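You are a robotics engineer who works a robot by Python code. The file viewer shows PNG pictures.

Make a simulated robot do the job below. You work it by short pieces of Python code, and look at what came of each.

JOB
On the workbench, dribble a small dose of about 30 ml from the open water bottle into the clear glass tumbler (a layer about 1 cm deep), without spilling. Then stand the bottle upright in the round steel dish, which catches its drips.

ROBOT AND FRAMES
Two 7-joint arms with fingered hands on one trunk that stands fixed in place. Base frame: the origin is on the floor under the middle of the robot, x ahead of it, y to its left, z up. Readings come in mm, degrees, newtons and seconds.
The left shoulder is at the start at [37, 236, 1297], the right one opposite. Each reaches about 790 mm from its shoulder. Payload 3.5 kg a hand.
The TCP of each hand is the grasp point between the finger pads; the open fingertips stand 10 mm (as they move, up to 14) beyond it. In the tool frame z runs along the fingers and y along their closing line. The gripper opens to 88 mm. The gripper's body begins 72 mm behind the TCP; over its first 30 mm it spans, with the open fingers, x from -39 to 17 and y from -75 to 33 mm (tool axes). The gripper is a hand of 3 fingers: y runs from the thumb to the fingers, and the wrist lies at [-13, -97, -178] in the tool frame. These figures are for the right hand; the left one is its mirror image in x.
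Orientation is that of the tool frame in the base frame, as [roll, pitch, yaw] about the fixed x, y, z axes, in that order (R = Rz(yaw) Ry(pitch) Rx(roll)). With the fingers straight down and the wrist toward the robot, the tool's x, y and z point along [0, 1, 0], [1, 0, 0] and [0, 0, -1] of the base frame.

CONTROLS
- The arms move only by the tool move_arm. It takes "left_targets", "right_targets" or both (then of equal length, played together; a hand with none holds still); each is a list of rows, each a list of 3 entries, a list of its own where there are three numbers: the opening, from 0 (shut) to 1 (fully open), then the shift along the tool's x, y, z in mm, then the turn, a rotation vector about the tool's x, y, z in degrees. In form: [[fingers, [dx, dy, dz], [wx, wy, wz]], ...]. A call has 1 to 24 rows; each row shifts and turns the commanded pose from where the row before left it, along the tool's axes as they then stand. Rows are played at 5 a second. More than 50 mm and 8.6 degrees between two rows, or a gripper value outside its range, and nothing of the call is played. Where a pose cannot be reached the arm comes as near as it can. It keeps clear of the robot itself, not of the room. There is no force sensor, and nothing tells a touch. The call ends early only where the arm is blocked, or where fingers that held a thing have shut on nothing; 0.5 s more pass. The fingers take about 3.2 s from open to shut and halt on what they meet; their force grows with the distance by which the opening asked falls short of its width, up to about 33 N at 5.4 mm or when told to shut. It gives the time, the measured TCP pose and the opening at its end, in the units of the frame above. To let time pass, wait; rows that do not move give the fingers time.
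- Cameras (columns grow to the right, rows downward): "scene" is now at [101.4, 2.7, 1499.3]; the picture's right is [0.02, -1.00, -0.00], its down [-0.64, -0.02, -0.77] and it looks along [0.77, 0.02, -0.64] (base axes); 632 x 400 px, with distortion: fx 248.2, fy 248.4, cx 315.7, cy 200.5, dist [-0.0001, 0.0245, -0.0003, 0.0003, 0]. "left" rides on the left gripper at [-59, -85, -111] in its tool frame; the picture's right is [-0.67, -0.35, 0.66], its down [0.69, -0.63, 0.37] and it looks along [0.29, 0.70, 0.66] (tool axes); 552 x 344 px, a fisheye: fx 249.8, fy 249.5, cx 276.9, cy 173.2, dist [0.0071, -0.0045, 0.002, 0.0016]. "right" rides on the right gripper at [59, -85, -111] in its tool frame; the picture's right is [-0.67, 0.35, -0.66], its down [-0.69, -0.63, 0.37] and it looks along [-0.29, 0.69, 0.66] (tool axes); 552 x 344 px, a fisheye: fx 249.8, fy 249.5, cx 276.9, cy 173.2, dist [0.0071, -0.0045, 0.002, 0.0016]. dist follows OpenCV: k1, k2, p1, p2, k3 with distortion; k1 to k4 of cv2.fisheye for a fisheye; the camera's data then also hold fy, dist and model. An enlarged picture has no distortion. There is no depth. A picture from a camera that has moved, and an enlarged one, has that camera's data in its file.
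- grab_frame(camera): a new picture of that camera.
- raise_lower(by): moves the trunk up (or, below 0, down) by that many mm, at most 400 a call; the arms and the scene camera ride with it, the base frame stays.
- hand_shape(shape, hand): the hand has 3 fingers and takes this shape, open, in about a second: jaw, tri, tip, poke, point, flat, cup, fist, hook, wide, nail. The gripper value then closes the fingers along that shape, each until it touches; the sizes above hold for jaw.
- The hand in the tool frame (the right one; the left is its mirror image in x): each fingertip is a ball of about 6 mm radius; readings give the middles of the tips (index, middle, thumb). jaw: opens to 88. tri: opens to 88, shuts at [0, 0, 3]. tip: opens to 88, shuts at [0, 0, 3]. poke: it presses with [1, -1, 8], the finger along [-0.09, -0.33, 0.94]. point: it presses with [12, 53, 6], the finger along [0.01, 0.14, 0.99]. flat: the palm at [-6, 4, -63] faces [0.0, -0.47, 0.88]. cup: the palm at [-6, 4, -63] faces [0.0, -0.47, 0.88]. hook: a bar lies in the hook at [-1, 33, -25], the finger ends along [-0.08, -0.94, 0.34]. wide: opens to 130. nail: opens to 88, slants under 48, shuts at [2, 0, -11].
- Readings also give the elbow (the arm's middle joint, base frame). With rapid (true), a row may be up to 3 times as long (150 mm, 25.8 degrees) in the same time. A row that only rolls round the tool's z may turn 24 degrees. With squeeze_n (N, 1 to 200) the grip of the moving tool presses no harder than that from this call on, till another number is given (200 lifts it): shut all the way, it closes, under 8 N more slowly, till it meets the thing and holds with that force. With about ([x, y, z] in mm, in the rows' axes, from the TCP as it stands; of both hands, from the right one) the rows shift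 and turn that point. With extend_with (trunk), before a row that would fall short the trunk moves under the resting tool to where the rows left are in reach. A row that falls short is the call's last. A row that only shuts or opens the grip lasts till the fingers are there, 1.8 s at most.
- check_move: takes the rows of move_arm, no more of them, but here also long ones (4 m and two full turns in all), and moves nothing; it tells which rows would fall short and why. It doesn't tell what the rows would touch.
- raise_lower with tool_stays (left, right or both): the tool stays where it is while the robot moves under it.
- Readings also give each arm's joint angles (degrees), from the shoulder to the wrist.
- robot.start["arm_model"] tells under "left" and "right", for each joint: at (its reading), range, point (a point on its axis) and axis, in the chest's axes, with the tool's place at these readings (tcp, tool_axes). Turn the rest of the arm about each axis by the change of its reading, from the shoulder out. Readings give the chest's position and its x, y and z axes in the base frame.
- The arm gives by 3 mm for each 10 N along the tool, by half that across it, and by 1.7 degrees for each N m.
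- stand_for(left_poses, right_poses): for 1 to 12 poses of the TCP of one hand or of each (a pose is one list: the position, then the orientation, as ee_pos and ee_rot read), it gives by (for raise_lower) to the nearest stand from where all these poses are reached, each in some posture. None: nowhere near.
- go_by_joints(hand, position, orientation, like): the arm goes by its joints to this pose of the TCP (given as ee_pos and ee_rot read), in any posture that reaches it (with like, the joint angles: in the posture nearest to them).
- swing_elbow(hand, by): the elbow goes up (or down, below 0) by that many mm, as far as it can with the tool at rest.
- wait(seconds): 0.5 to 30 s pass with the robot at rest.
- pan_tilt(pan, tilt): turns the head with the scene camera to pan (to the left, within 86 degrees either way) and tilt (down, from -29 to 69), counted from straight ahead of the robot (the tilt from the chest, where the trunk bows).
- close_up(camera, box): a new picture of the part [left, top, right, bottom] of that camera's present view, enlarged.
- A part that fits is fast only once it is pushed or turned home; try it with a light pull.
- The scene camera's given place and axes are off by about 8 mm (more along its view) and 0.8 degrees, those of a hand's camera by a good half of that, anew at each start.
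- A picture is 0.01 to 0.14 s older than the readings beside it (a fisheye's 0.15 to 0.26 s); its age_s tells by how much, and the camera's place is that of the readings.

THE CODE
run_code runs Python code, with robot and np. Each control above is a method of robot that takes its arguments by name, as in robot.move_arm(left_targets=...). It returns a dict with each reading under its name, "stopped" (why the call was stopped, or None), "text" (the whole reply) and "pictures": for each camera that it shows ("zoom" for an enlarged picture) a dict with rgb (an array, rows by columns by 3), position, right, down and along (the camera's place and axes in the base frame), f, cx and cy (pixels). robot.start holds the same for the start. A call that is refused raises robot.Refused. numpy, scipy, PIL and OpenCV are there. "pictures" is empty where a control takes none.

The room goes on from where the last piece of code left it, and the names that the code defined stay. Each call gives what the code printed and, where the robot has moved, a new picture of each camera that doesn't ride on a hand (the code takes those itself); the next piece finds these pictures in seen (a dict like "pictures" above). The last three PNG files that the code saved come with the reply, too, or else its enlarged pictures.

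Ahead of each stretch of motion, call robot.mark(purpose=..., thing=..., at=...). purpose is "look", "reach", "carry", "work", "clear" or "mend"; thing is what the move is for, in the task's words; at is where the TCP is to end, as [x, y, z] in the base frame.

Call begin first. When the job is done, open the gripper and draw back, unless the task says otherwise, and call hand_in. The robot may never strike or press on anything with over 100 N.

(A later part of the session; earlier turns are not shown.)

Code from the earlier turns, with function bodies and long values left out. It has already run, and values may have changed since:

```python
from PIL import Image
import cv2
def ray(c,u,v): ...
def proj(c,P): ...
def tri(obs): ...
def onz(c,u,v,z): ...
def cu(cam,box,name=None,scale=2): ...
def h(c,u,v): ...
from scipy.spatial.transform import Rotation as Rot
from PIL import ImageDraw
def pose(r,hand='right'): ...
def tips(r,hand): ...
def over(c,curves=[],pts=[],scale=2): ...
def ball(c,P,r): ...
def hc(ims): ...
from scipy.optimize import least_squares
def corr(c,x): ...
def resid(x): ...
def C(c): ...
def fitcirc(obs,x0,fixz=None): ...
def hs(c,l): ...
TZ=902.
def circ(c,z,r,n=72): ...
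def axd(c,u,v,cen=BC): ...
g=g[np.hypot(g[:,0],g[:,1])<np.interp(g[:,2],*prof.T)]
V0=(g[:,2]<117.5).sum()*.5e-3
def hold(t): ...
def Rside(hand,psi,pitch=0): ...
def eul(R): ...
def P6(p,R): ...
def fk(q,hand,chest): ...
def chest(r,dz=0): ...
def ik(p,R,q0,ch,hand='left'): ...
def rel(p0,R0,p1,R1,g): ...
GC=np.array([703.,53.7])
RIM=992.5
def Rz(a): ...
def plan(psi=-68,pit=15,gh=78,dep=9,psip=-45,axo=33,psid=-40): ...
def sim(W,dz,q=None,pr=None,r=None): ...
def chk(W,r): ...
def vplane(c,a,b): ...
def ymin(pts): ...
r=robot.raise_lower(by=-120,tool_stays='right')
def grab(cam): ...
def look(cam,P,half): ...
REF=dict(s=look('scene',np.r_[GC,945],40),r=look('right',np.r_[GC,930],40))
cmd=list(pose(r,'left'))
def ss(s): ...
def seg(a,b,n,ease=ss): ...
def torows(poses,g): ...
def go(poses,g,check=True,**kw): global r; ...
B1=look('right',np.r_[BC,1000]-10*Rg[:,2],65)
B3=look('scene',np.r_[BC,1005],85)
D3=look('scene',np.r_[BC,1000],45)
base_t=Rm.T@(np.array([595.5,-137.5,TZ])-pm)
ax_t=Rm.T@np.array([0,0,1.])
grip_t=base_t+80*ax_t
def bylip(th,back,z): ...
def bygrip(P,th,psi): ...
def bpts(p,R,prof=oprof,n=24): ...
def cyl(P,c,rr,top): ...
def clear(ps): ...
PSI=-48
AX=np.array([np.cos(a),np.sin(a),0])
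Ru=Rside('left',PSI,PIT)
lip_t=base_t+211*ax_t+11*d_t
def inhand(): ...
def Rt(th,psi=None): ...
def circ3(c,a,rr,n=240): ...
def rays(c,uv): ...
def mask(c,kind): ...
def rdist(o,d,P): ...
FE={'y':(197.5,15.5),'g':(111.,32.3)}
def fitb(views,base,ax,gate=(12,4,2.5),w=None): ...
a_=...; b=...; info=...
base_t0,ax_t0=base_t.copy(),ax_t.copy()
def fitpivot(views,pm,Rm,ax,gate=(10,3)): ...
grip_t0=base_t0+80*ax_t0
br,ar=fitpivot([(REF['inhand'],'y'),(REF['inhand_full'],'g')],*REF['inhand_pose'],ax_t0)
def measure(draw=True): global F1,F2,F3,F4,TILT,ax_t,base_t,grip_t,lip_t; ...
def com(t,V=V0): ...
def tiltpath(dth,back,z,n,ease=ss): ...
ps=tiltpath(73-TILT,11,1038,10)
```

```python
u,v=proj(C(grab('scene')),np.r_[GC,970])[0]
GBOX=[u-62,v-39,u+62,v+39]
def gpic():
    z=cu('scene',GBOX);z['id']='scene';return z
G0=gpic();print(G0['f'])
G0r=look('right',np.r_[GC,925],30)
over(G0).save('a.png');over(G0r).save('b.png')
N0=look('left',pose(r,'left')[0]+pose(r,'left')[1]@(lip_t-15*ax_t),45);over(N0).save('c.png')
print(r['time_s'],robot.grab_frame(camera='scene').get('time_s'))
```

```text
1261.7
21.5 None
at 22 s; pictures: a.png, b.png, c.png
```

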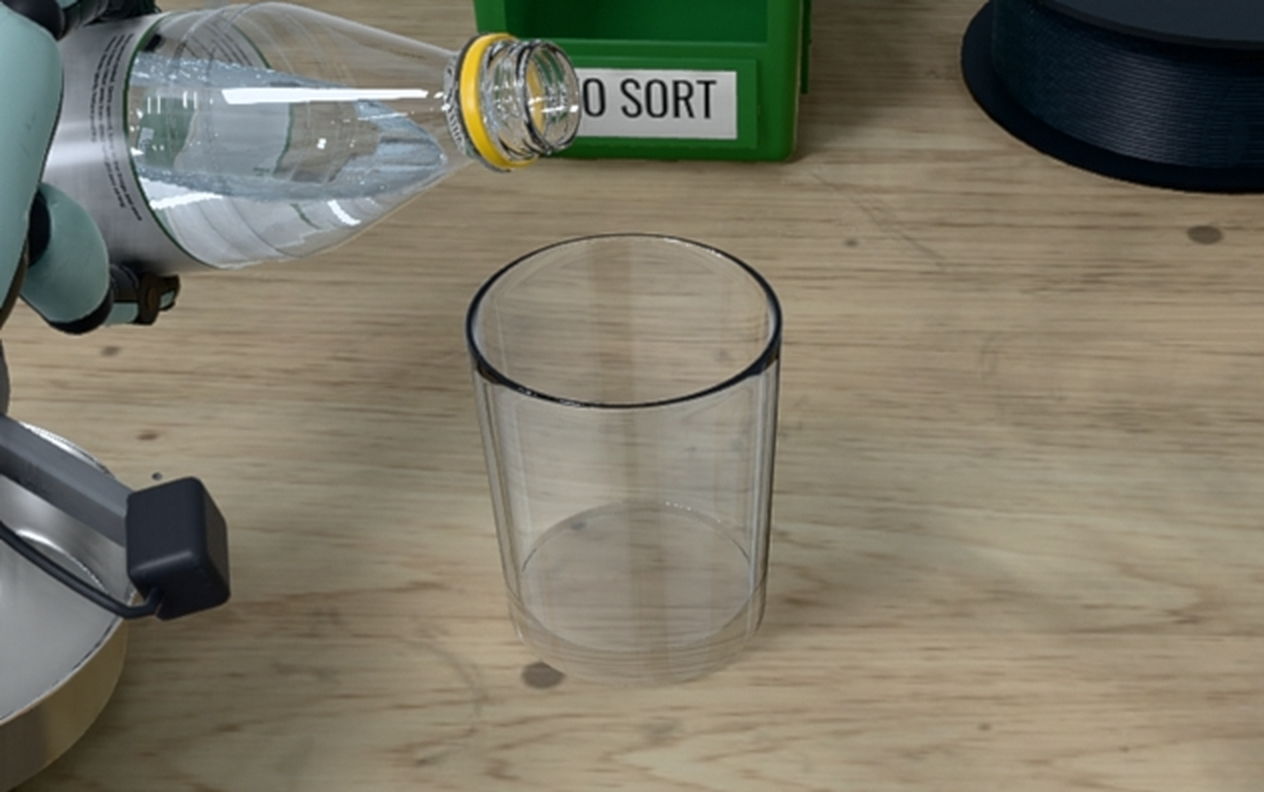

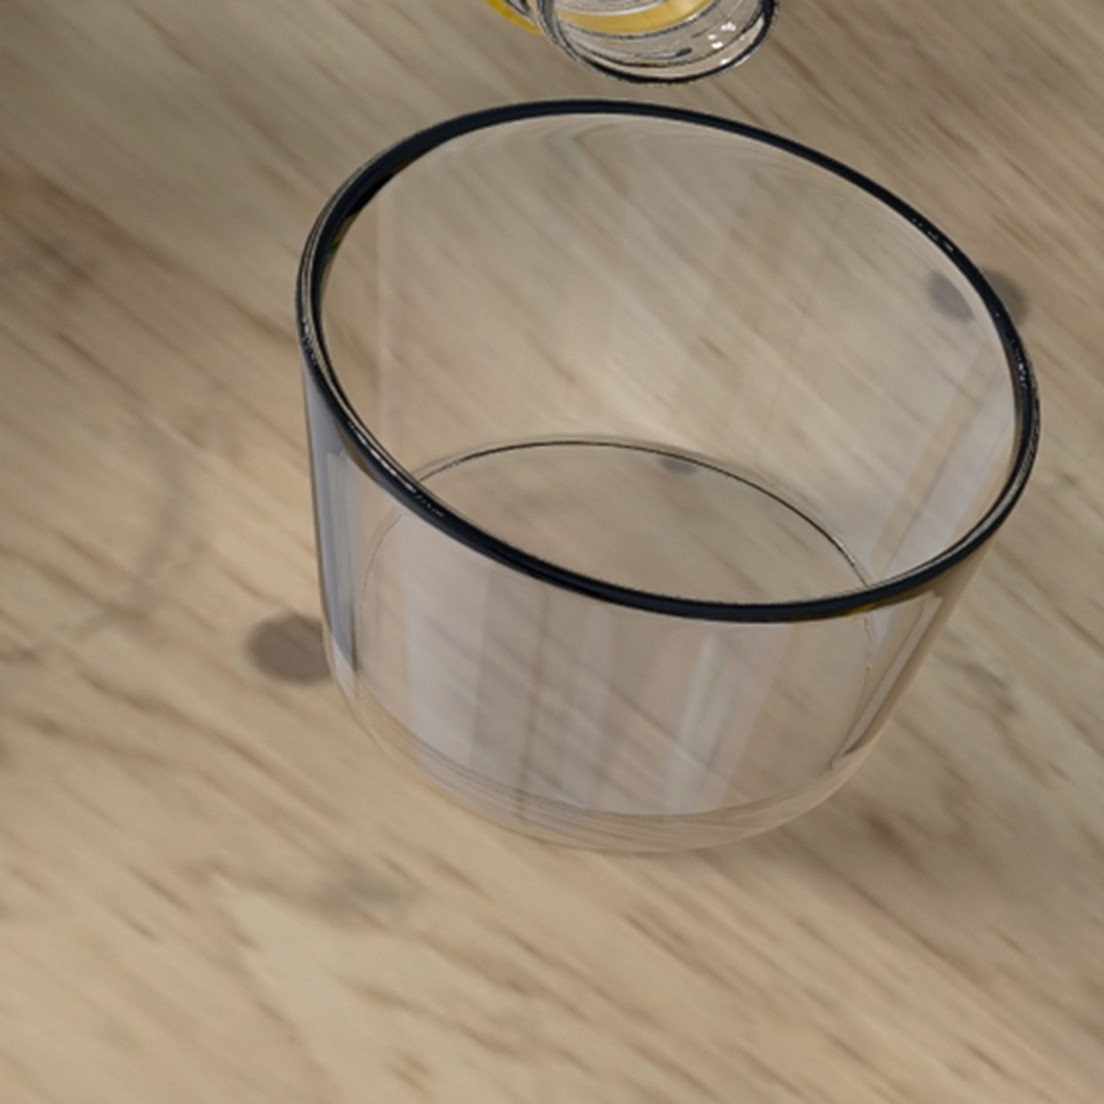

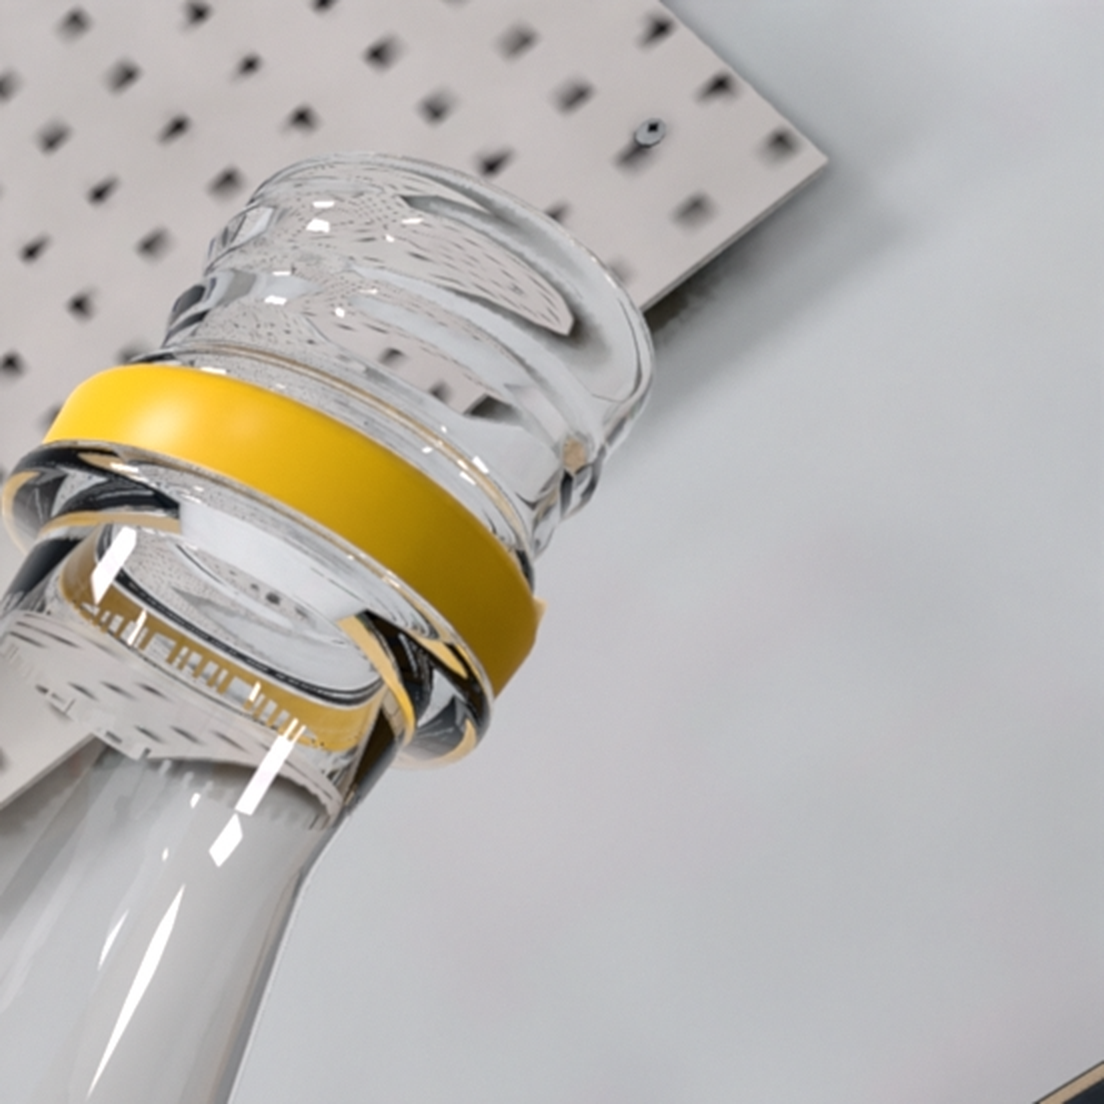

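```python
rimf=fitcirc(hs(G0,[(467,322),(625,232),(783,318),(625,409)])+hs(G0r,[(296,305),(590,98),(1040,410),(760,623)]),[703,54,992,40]);print(rimf)
flo=fitcirc(hs(G0,[(521,580),(640,502),(753,575),(637,654)])+hs(G0r,[(580,441),(430,478),(860,565),(665,817),(356,630)]),[703,54,912,32]);print(flo)
mo=tri([(C(G0),)+h(G0,549,96)[1:],(C(F4),)+h(F4,729,722)[1:]]);print('mouth',mo)
pm,Rm=pose(r,'left');print('model',pm+Rm@(base_t+211*ax_t),'grip',pm+Rm@grip_t)
a_=mo[0]-(pm+Rm@grip_t);print(np.linalg.norm(a_),np.degrees(np.arccos(a_[2]/np.linalg.norm(a_))));a_/=np.linalg.norm(a_)
print('pivot',np.degrees(np.cross(ax_t0,Rm.T@a_)))
nrm=np.cross(a_,[0,0,1.]);o,d=ray(C(G0),*h(G0,446,157)[1:]);P=o+d*((mo[0]-o)@nrm)/(d@nrm);print('tip',P,'s',211+(P-mo[0])@a_,'below lip',mo[0][2]-10.5-P[2])
```

```text
(array([705.4,  52.9, 992.6,  39.7]), np.float64(1.33))
(array([706.1,  53.2, 910.6,  32.5]), np.float64(1.82))
mouth (array([ 708.8,   69.1, 1049.3]), [0.6, 0.6])
model [ 710.49   68.03 1051.95] grip [ 748.94  186.28 1010.73]
129.72832637088942 72.70577503615307
pivot [ 0.25 -4.36 -1.31]
tip [ 718.36   97.02 1028.1 ] s 176.51577896153148 below lip 10.70481219772796
at 22 s; pictures: none, as the robot has not moved
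```

```python
GC=np.array([705.,53.1]);ax_t=Rm.T@a_;base_t=Rm.T@(mo[0]-pm)-211*ax_t;grip_t=base_t+80*ax_t
dn=np.array([0,0,-1.])+a_*a_[2];dn/=np.linalg.norm(dn);lip_t=base_t+211*ax_t+11*Rm.T@dn
ps=tiltpath(4.5,5,1019,8);clear(ps[3::4])
robot.mark(purpose='work',thing='open water bottle, pouring into the clear glass tumbler',at=[float(v) for v in ps[-1][0]])
go(ps,0)
G1=gpic();over(G1).save('a.png')
G1r=look('right',np.r_[GC,985],40);over(G1r).save('b.png')
N1=look('left',pose(r,'left')[0]+pose(r,'left')[1]@(lip_t-15*ax_t)-[0,0,10],75);over(N1).save('c.png')
```

```text
[ 756.  182. 1002.] tilt 75.1 lip [ 708.   62. 1029.] {'glass': (18, 63), 'dish': (29, 29), 'timer': (57, 119), 'table': (53, 63)}
[755. 178. 997.] tilt 77.3 lip [ 707.   58. 1019.] {'glass': (9, 62), 'dish': (28, 25), 'timer': (58, 119), 'table': (51, 58)}
t 24.1 pos [753.  178.1 998.2] err [-1.81 -0.35  0.77] [0.34 0.15 0.12] open 45.3 q [60.8, 42.6, -49.4, 77.0, -23.2, -38.2, 110.4] elb [310.7, 380.9, 1027.1] Relb [259.4, -322.3, 1388.7] stop None
at 25 s; pictures: scene, a.png, b.png, c.png
```

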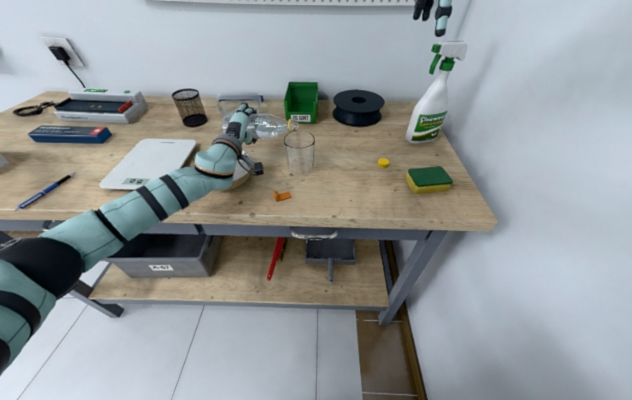

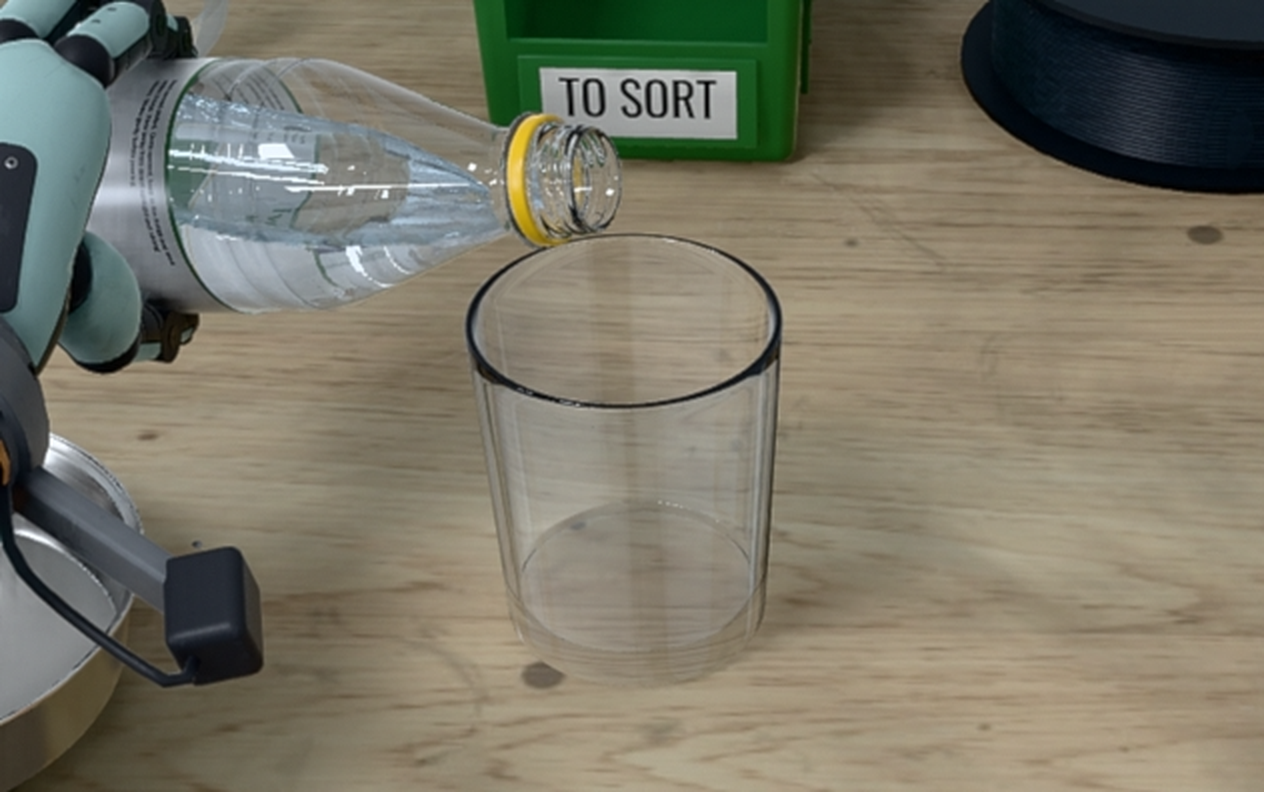

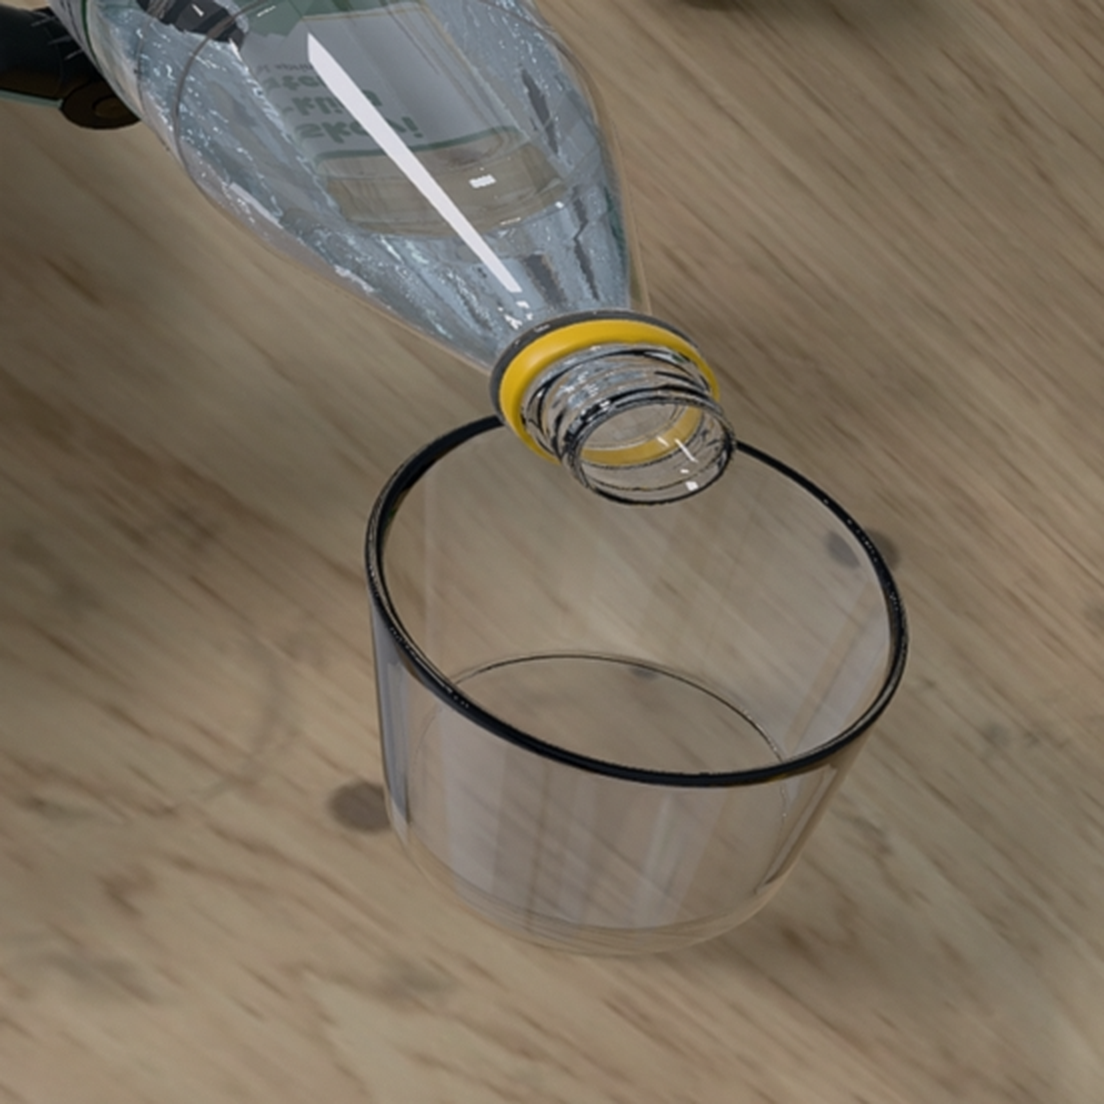

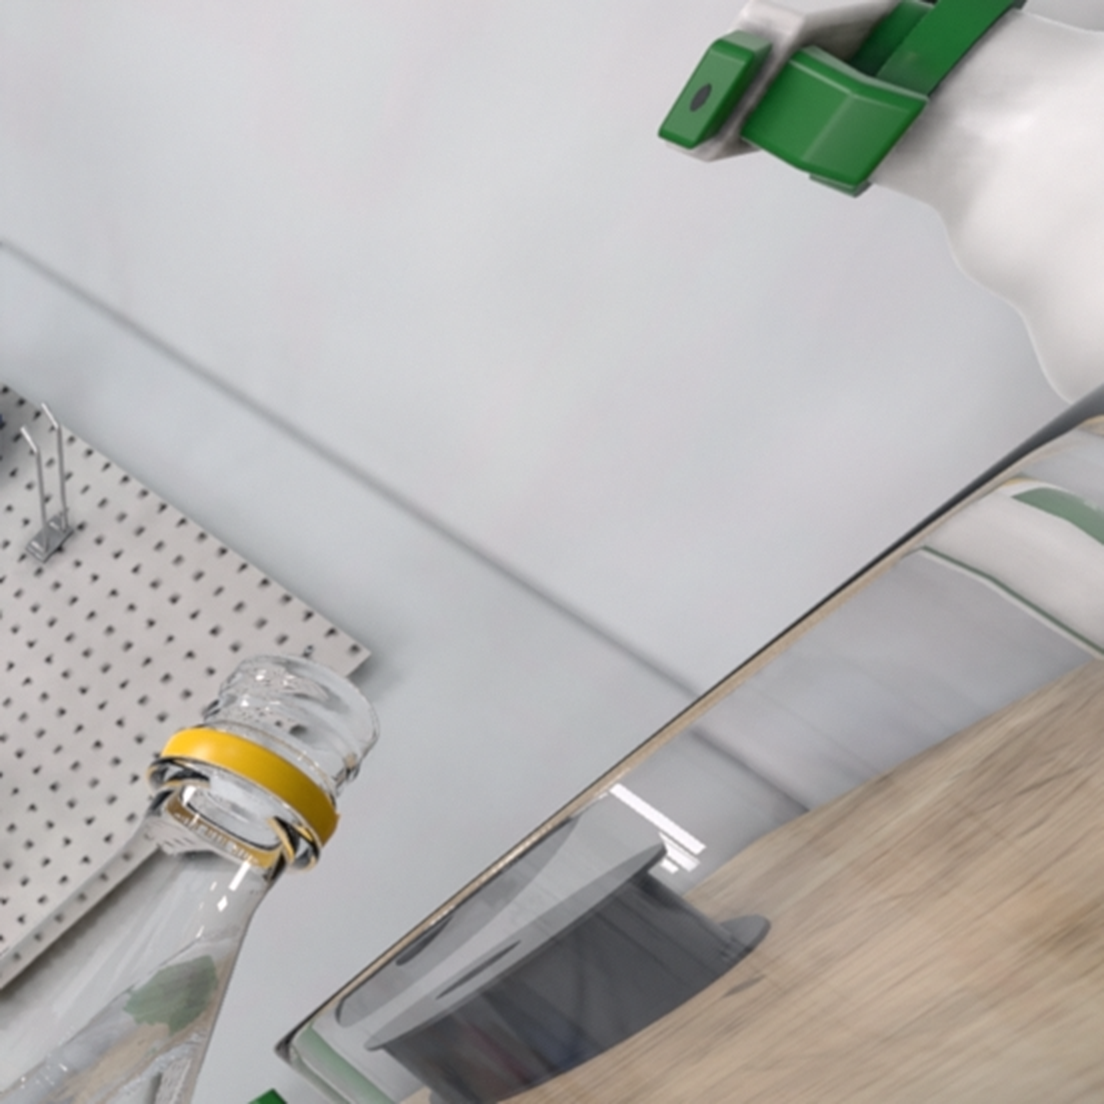

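```python
fs=fitcirc(hs(G0,[(521,580),(640,502),(753,575),(637,654)]),[705,53,911,32],fixz=911)[0];print(fs)
def gauge(z,name='a.png'):
    im=Image.fromarray(z['rgb']).crop((225,40,405,355)).resize((720,1260),Image.LANCZOS);d=ImageDraw.Draw(im)
    for hh,col in ((0,(255,0,0)),(5,(255,255,0)),(10,(0,255,0))):
        P=circ(fs[:2],911+hh,fs[3]+.06*hh,24)
        for u,v in (proj(C(z),P)-[225,40]+.5)*4-.5:d.ellipse([u-1,v-1,u+1,v+1],fill=col)
    im.save(name);return im
def pourstep(dth,n,hold=0,dz=0):
    ps=tiltpath(dth,None,None,n);ps=[(p+[0,0,dz*ss((i+1)/n)],R) for i,(p,R) in enumerate(ps)]
    go(ps+[ps[-1]]*hold,0,check=False)
pourstep(2.4,7,dz=-3)
G2=gpic();gauge(G2)
```

```text
[705.8  54.1 911.   32.4]
t 26.2 pos [ 753.4  179.3 1000.6] err [-1.66  0.1   0.72] [0.12 0.38 0.15] open 45.3 q [62.1, 43.5, -51.6, 77.1, -23.4, -39.0, 110.9] elb [311.1, 380.3, 1032.9] Relb [255.4, -324.3, 1387.3] stop None
at 26 s; pictures: scene, a.png
```

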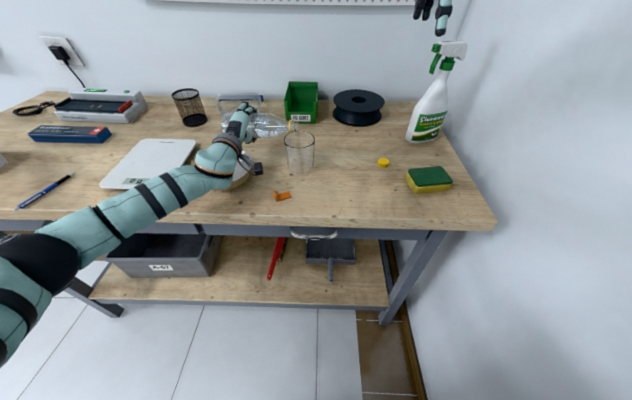

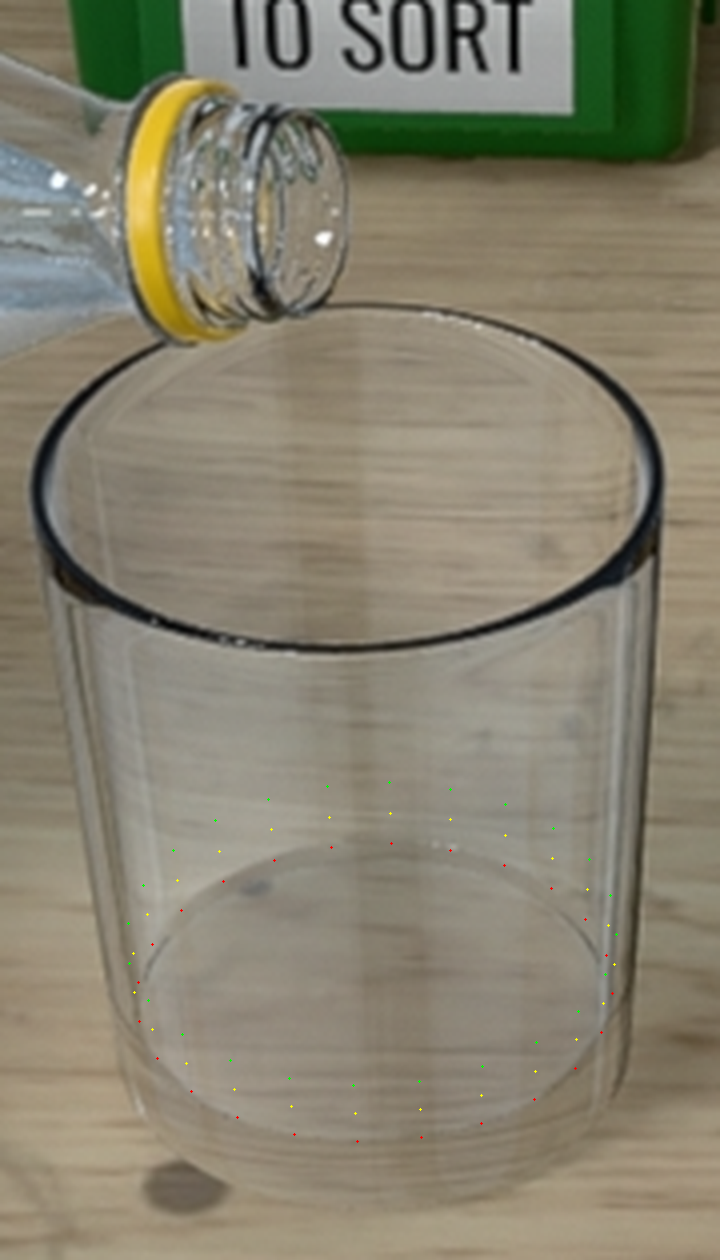

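```python
pourstep(1.2,5)
G3=gpic();gauge(G3)
```

```text
t 27.9 pos [ 753.1  178.6 1002.6] err [-2.07 -0.89 -0.02] [ 0.09 -0.07  0.06] open 45.3 q [62.1, 43.7, -51.6, 77.4, -24.2, -39.1, 110.4] elb [311.1, 380.3, 1032.9] Relb [255.4, -324.3, 1387.3] stop None
at 28 s; pictures: scene, a.png
```

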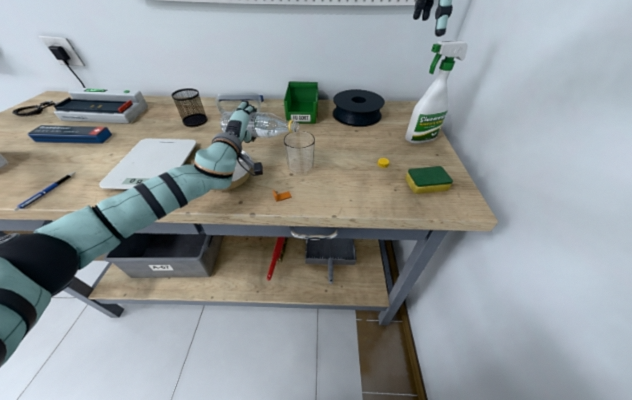

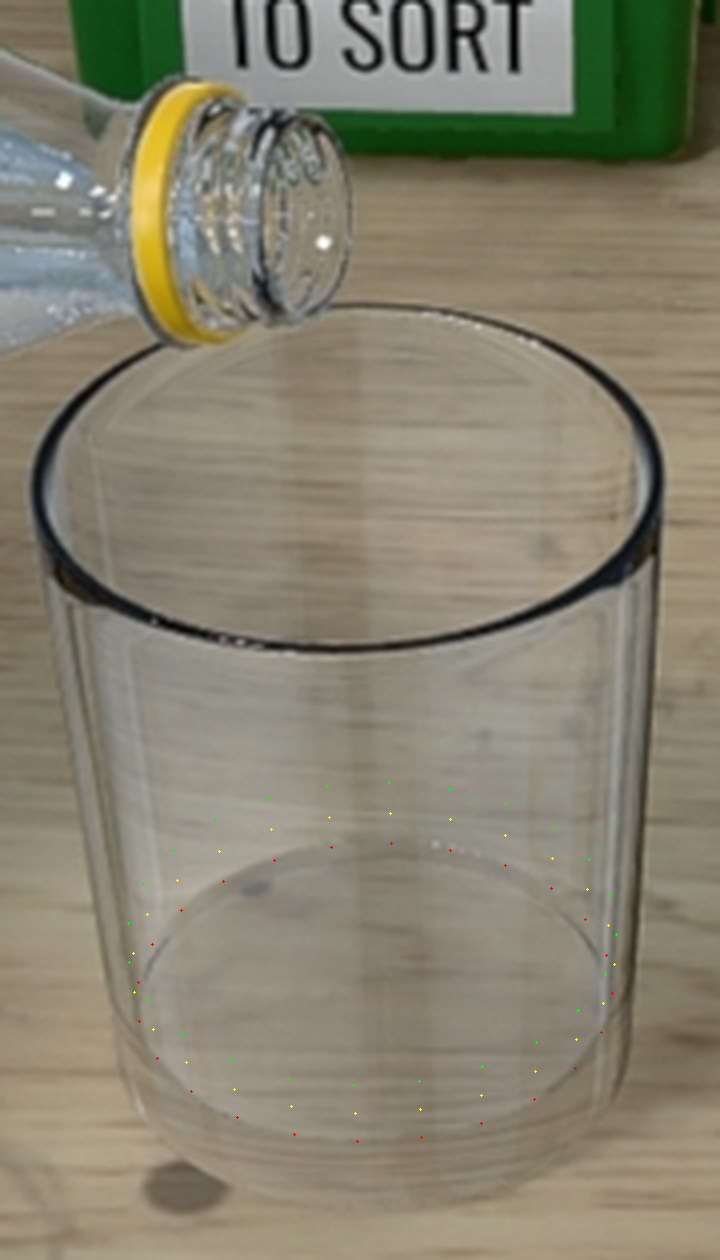

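```python
pm,Rm=pose(r,'left')
N2=look('right',pm+Rm@lip_t,22);over(N2).save('b.png')
print(np.degrees(np.arccos((Rm@ax_t)[2])),pm+Rm@lip_t)
```

```text
81.0431697031094 [ 704.68   56.87 1015.73]
at 28 s; pictures: b.png
```

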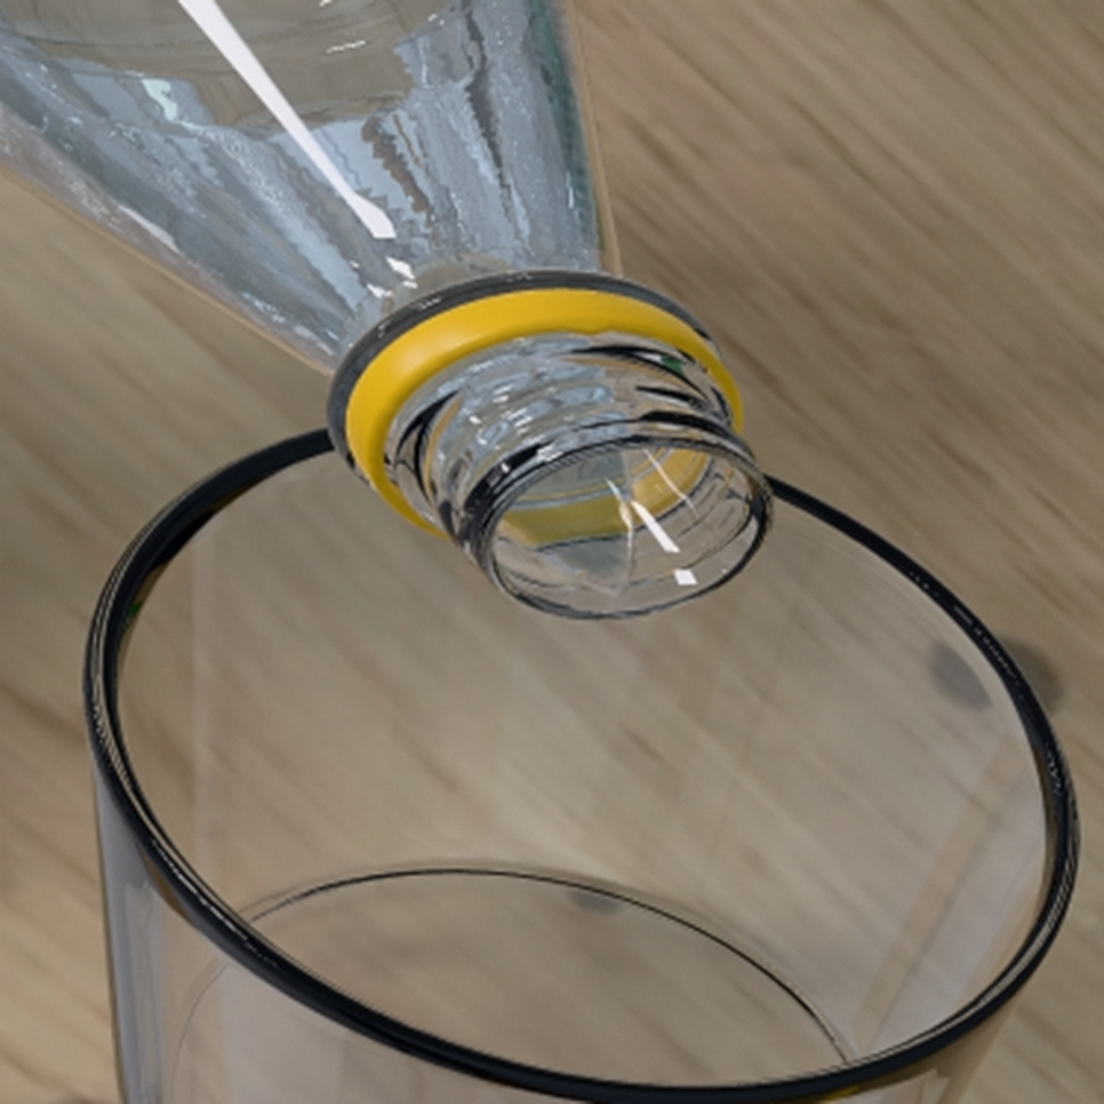

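```python
u,v=proj(C(grab('right')),np.r_[GC,965])[0];RBOX=[u-36,v-36,u+36,v+36]
def rpic():
    z=cu('right',RBOX);z['id']='right';return z
R3=rpic()
pourstep(1.1,5,hold=3)
G4=gpic();R4=rpic();gauge(G4);over(R4).save('b.png')
```

```text
t 30.0 pos [ 754.8  179.  1005.5] err [-0.44 -0.71  0.37] [ 0.02 -0.04  0.06] open 45.3 q [62.4, 43.7, -51.8, 77.4, -24.3, -39.2, 109.7] elb [317.0, 382.8, 1031.8] Relb [255.4, -324.3, 1387.3] stop None
at 31 s; pictures: scene, a.png, b.png
```

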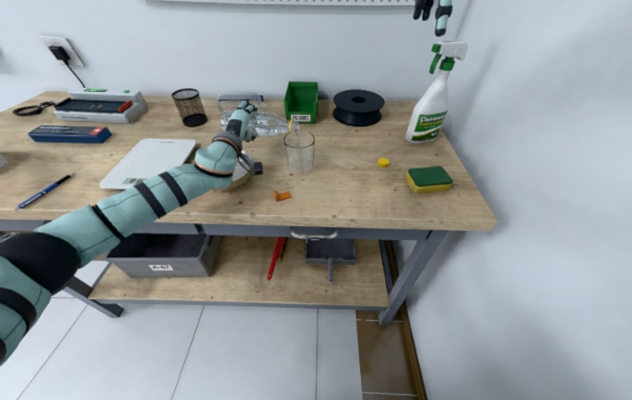

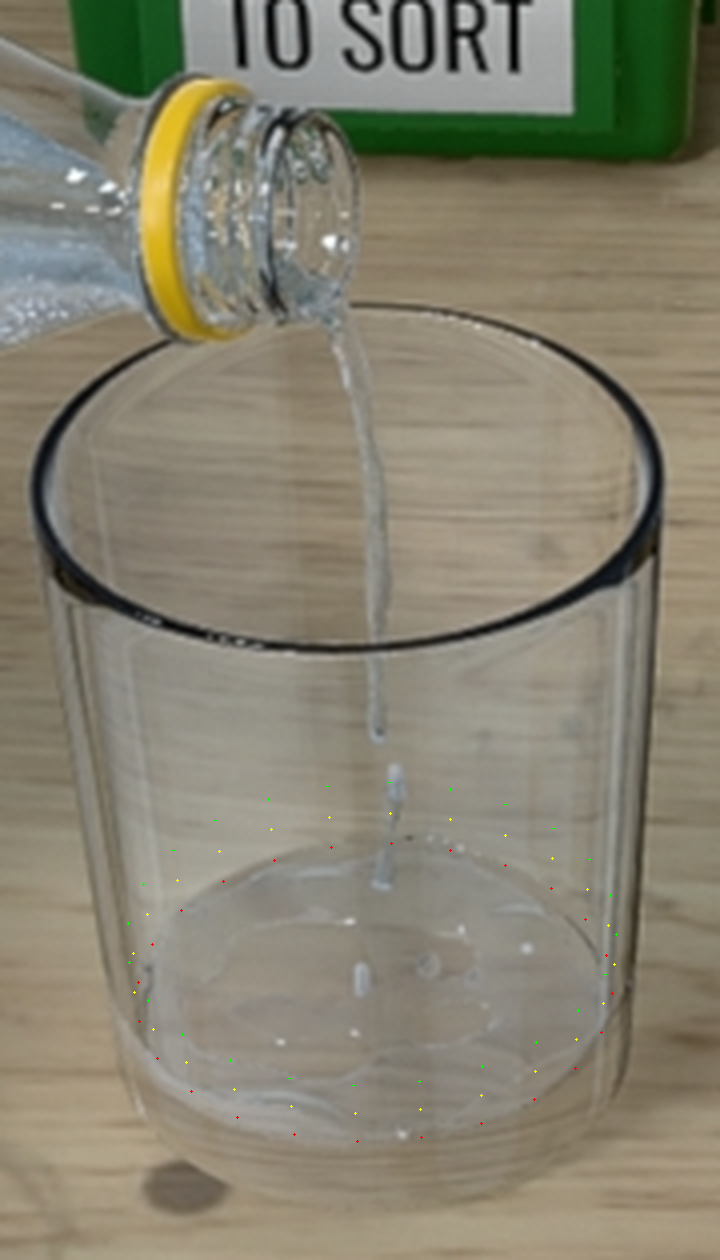

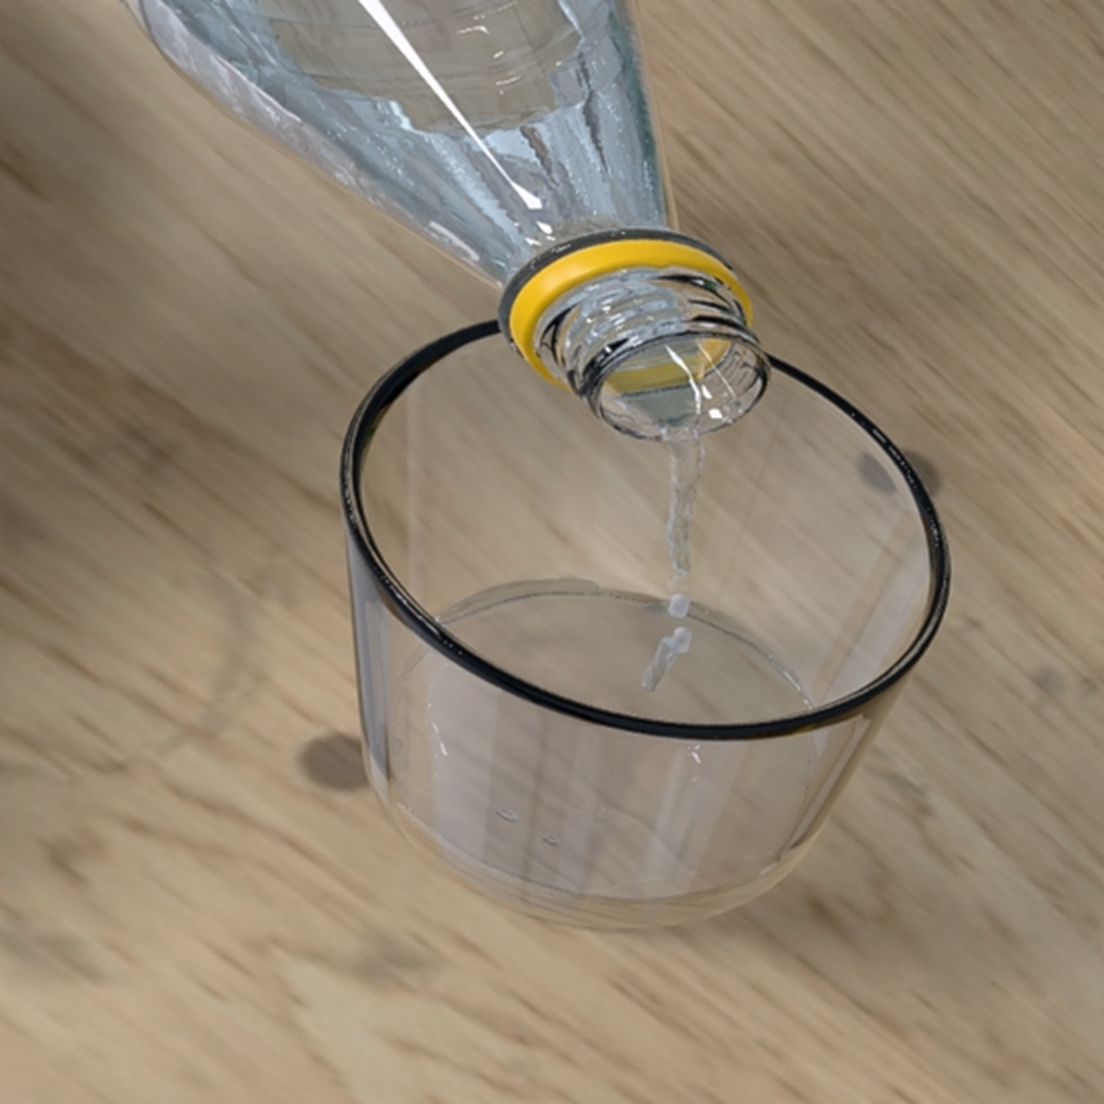

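```python
r=robot.wait(seconds=1);print(r['time_s'])
G5=gpic();R5=rpic();gauge(G5);over(R5).save('b.png')
```

```text
34.5
at 35 s; pictures: scene, a.png, b.png
```

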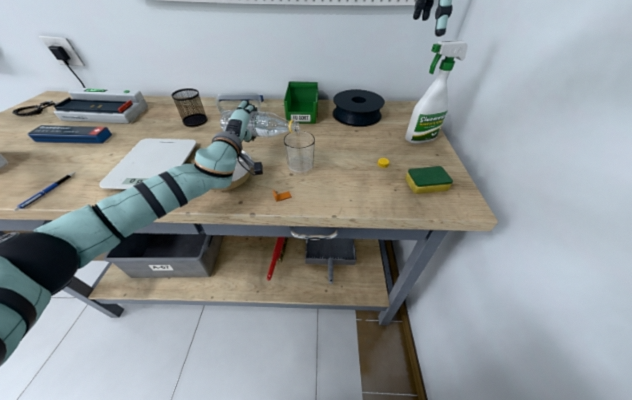

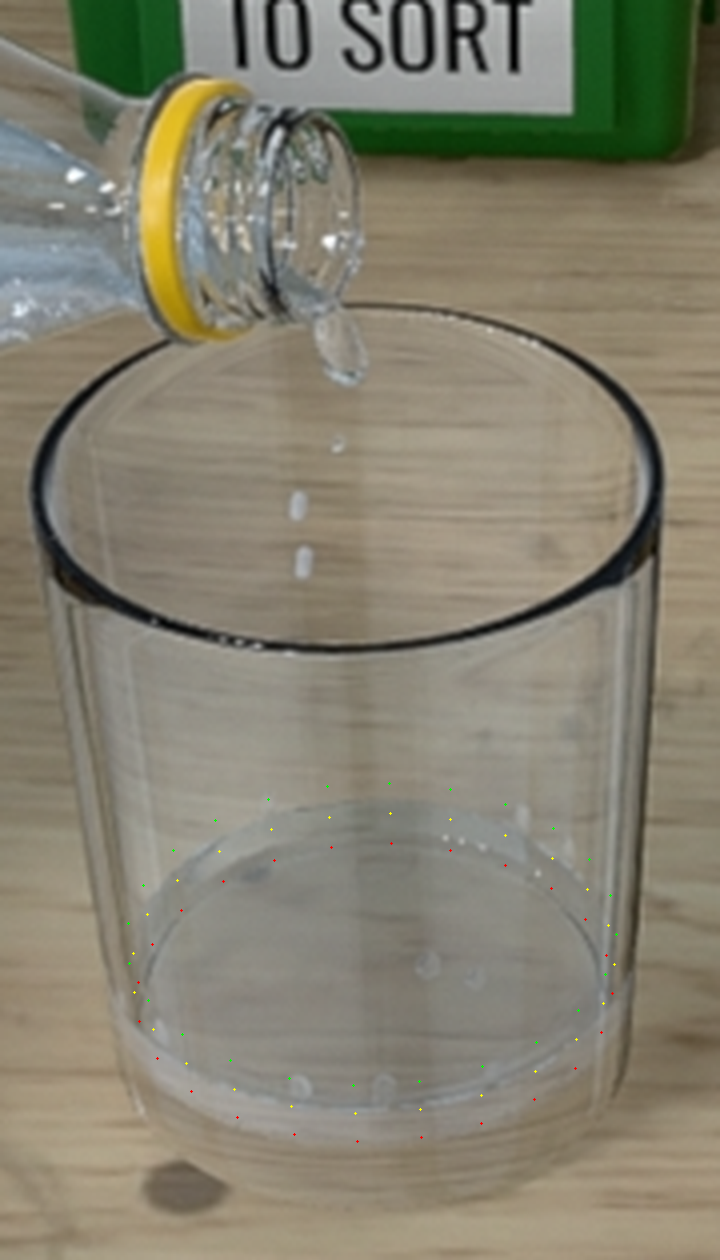

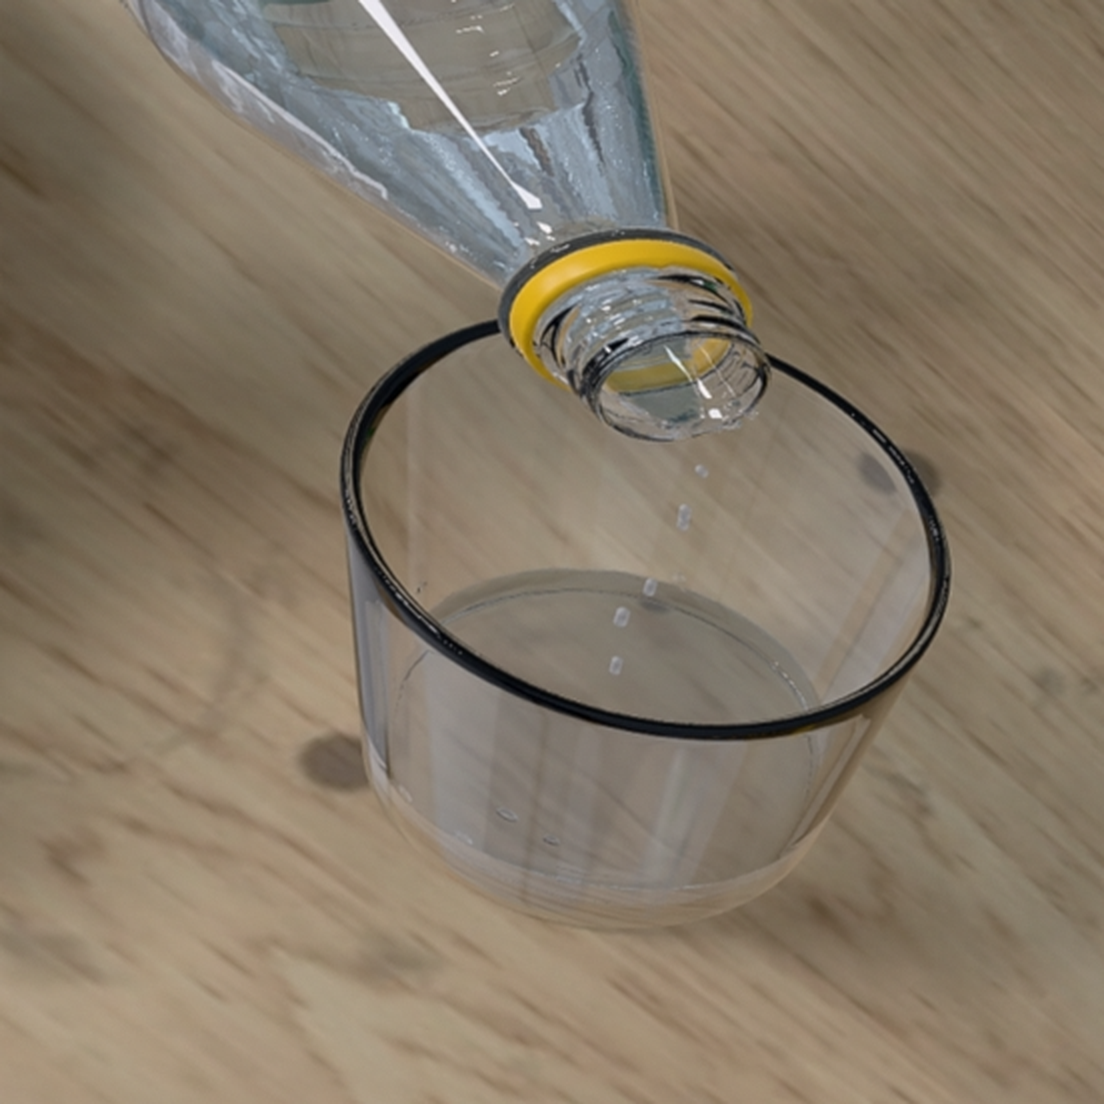

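```python
G6=gpic();R6=rpic();gauge(G6);over(R6).save('b.png')
```

```text
at 38 s; pictures: a.png, b.png
```

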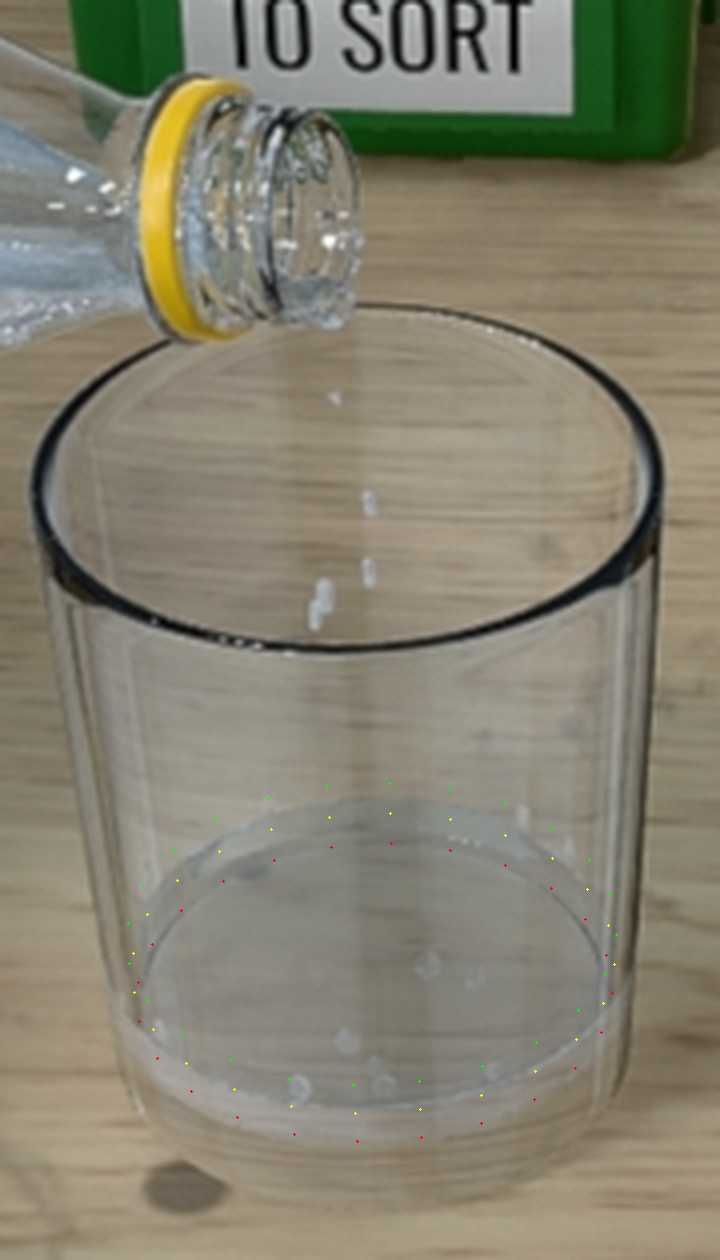

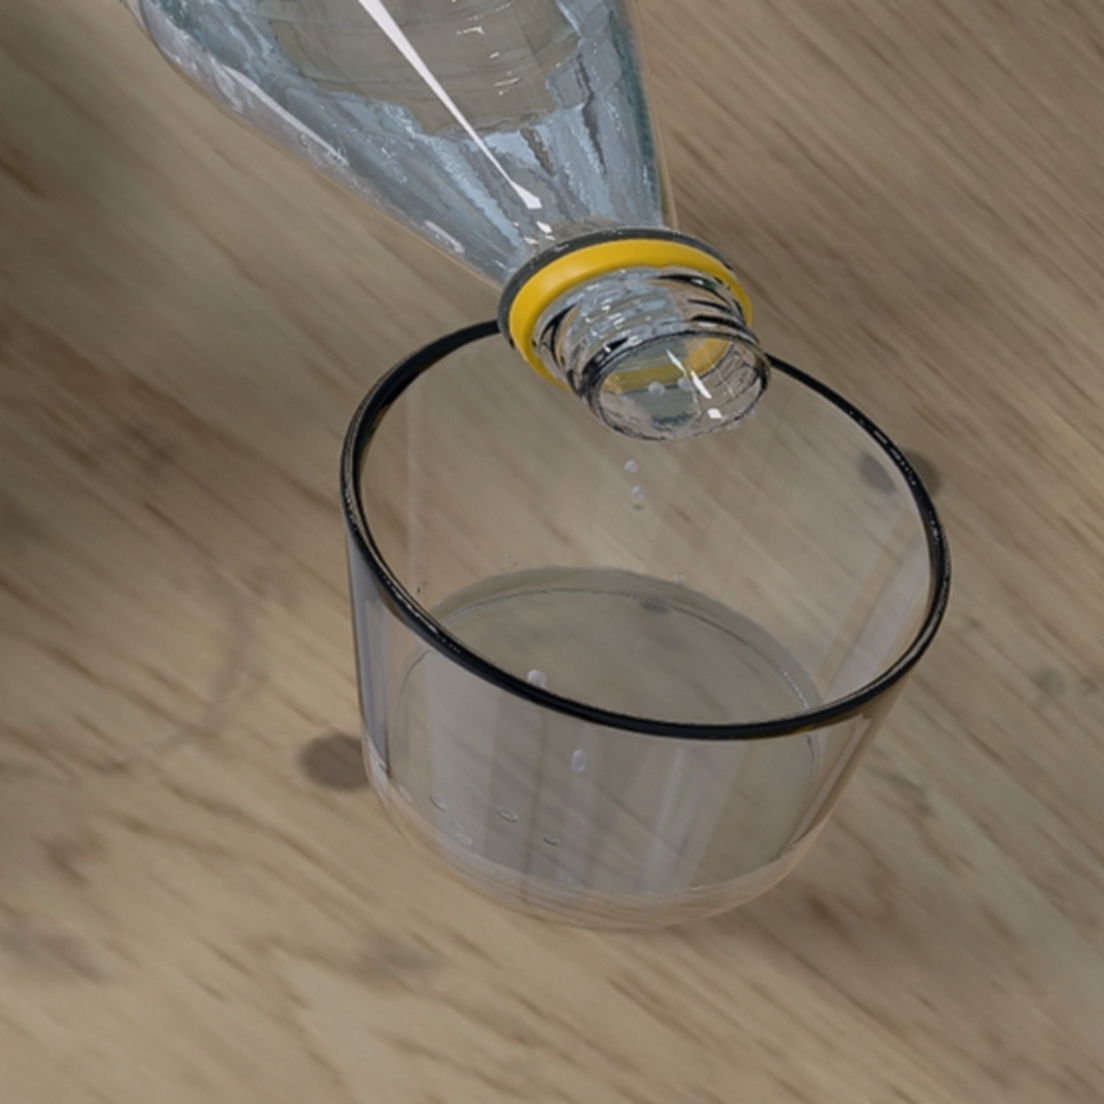

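```python
pourstep(0.28,2,hold=8)
G7=gpic();R7=rpic();gauge(G7);over(R7).save('b.png')
```

```text
t 42.1 pos [ 754.6  179.4 1005.6] err [-0.66 -0.36 -0.17] [0.16 0.11 0.06] open 45.3 q [62.5, 43.9, -52.0, 77.5, -23.9, -39.2, 109.3] elb [314.6, 381.2, 1035.5] Relb [255.4, -324.3, 1387.3] stop None
at 43 s; pictures: scene, a.png, b.png
```

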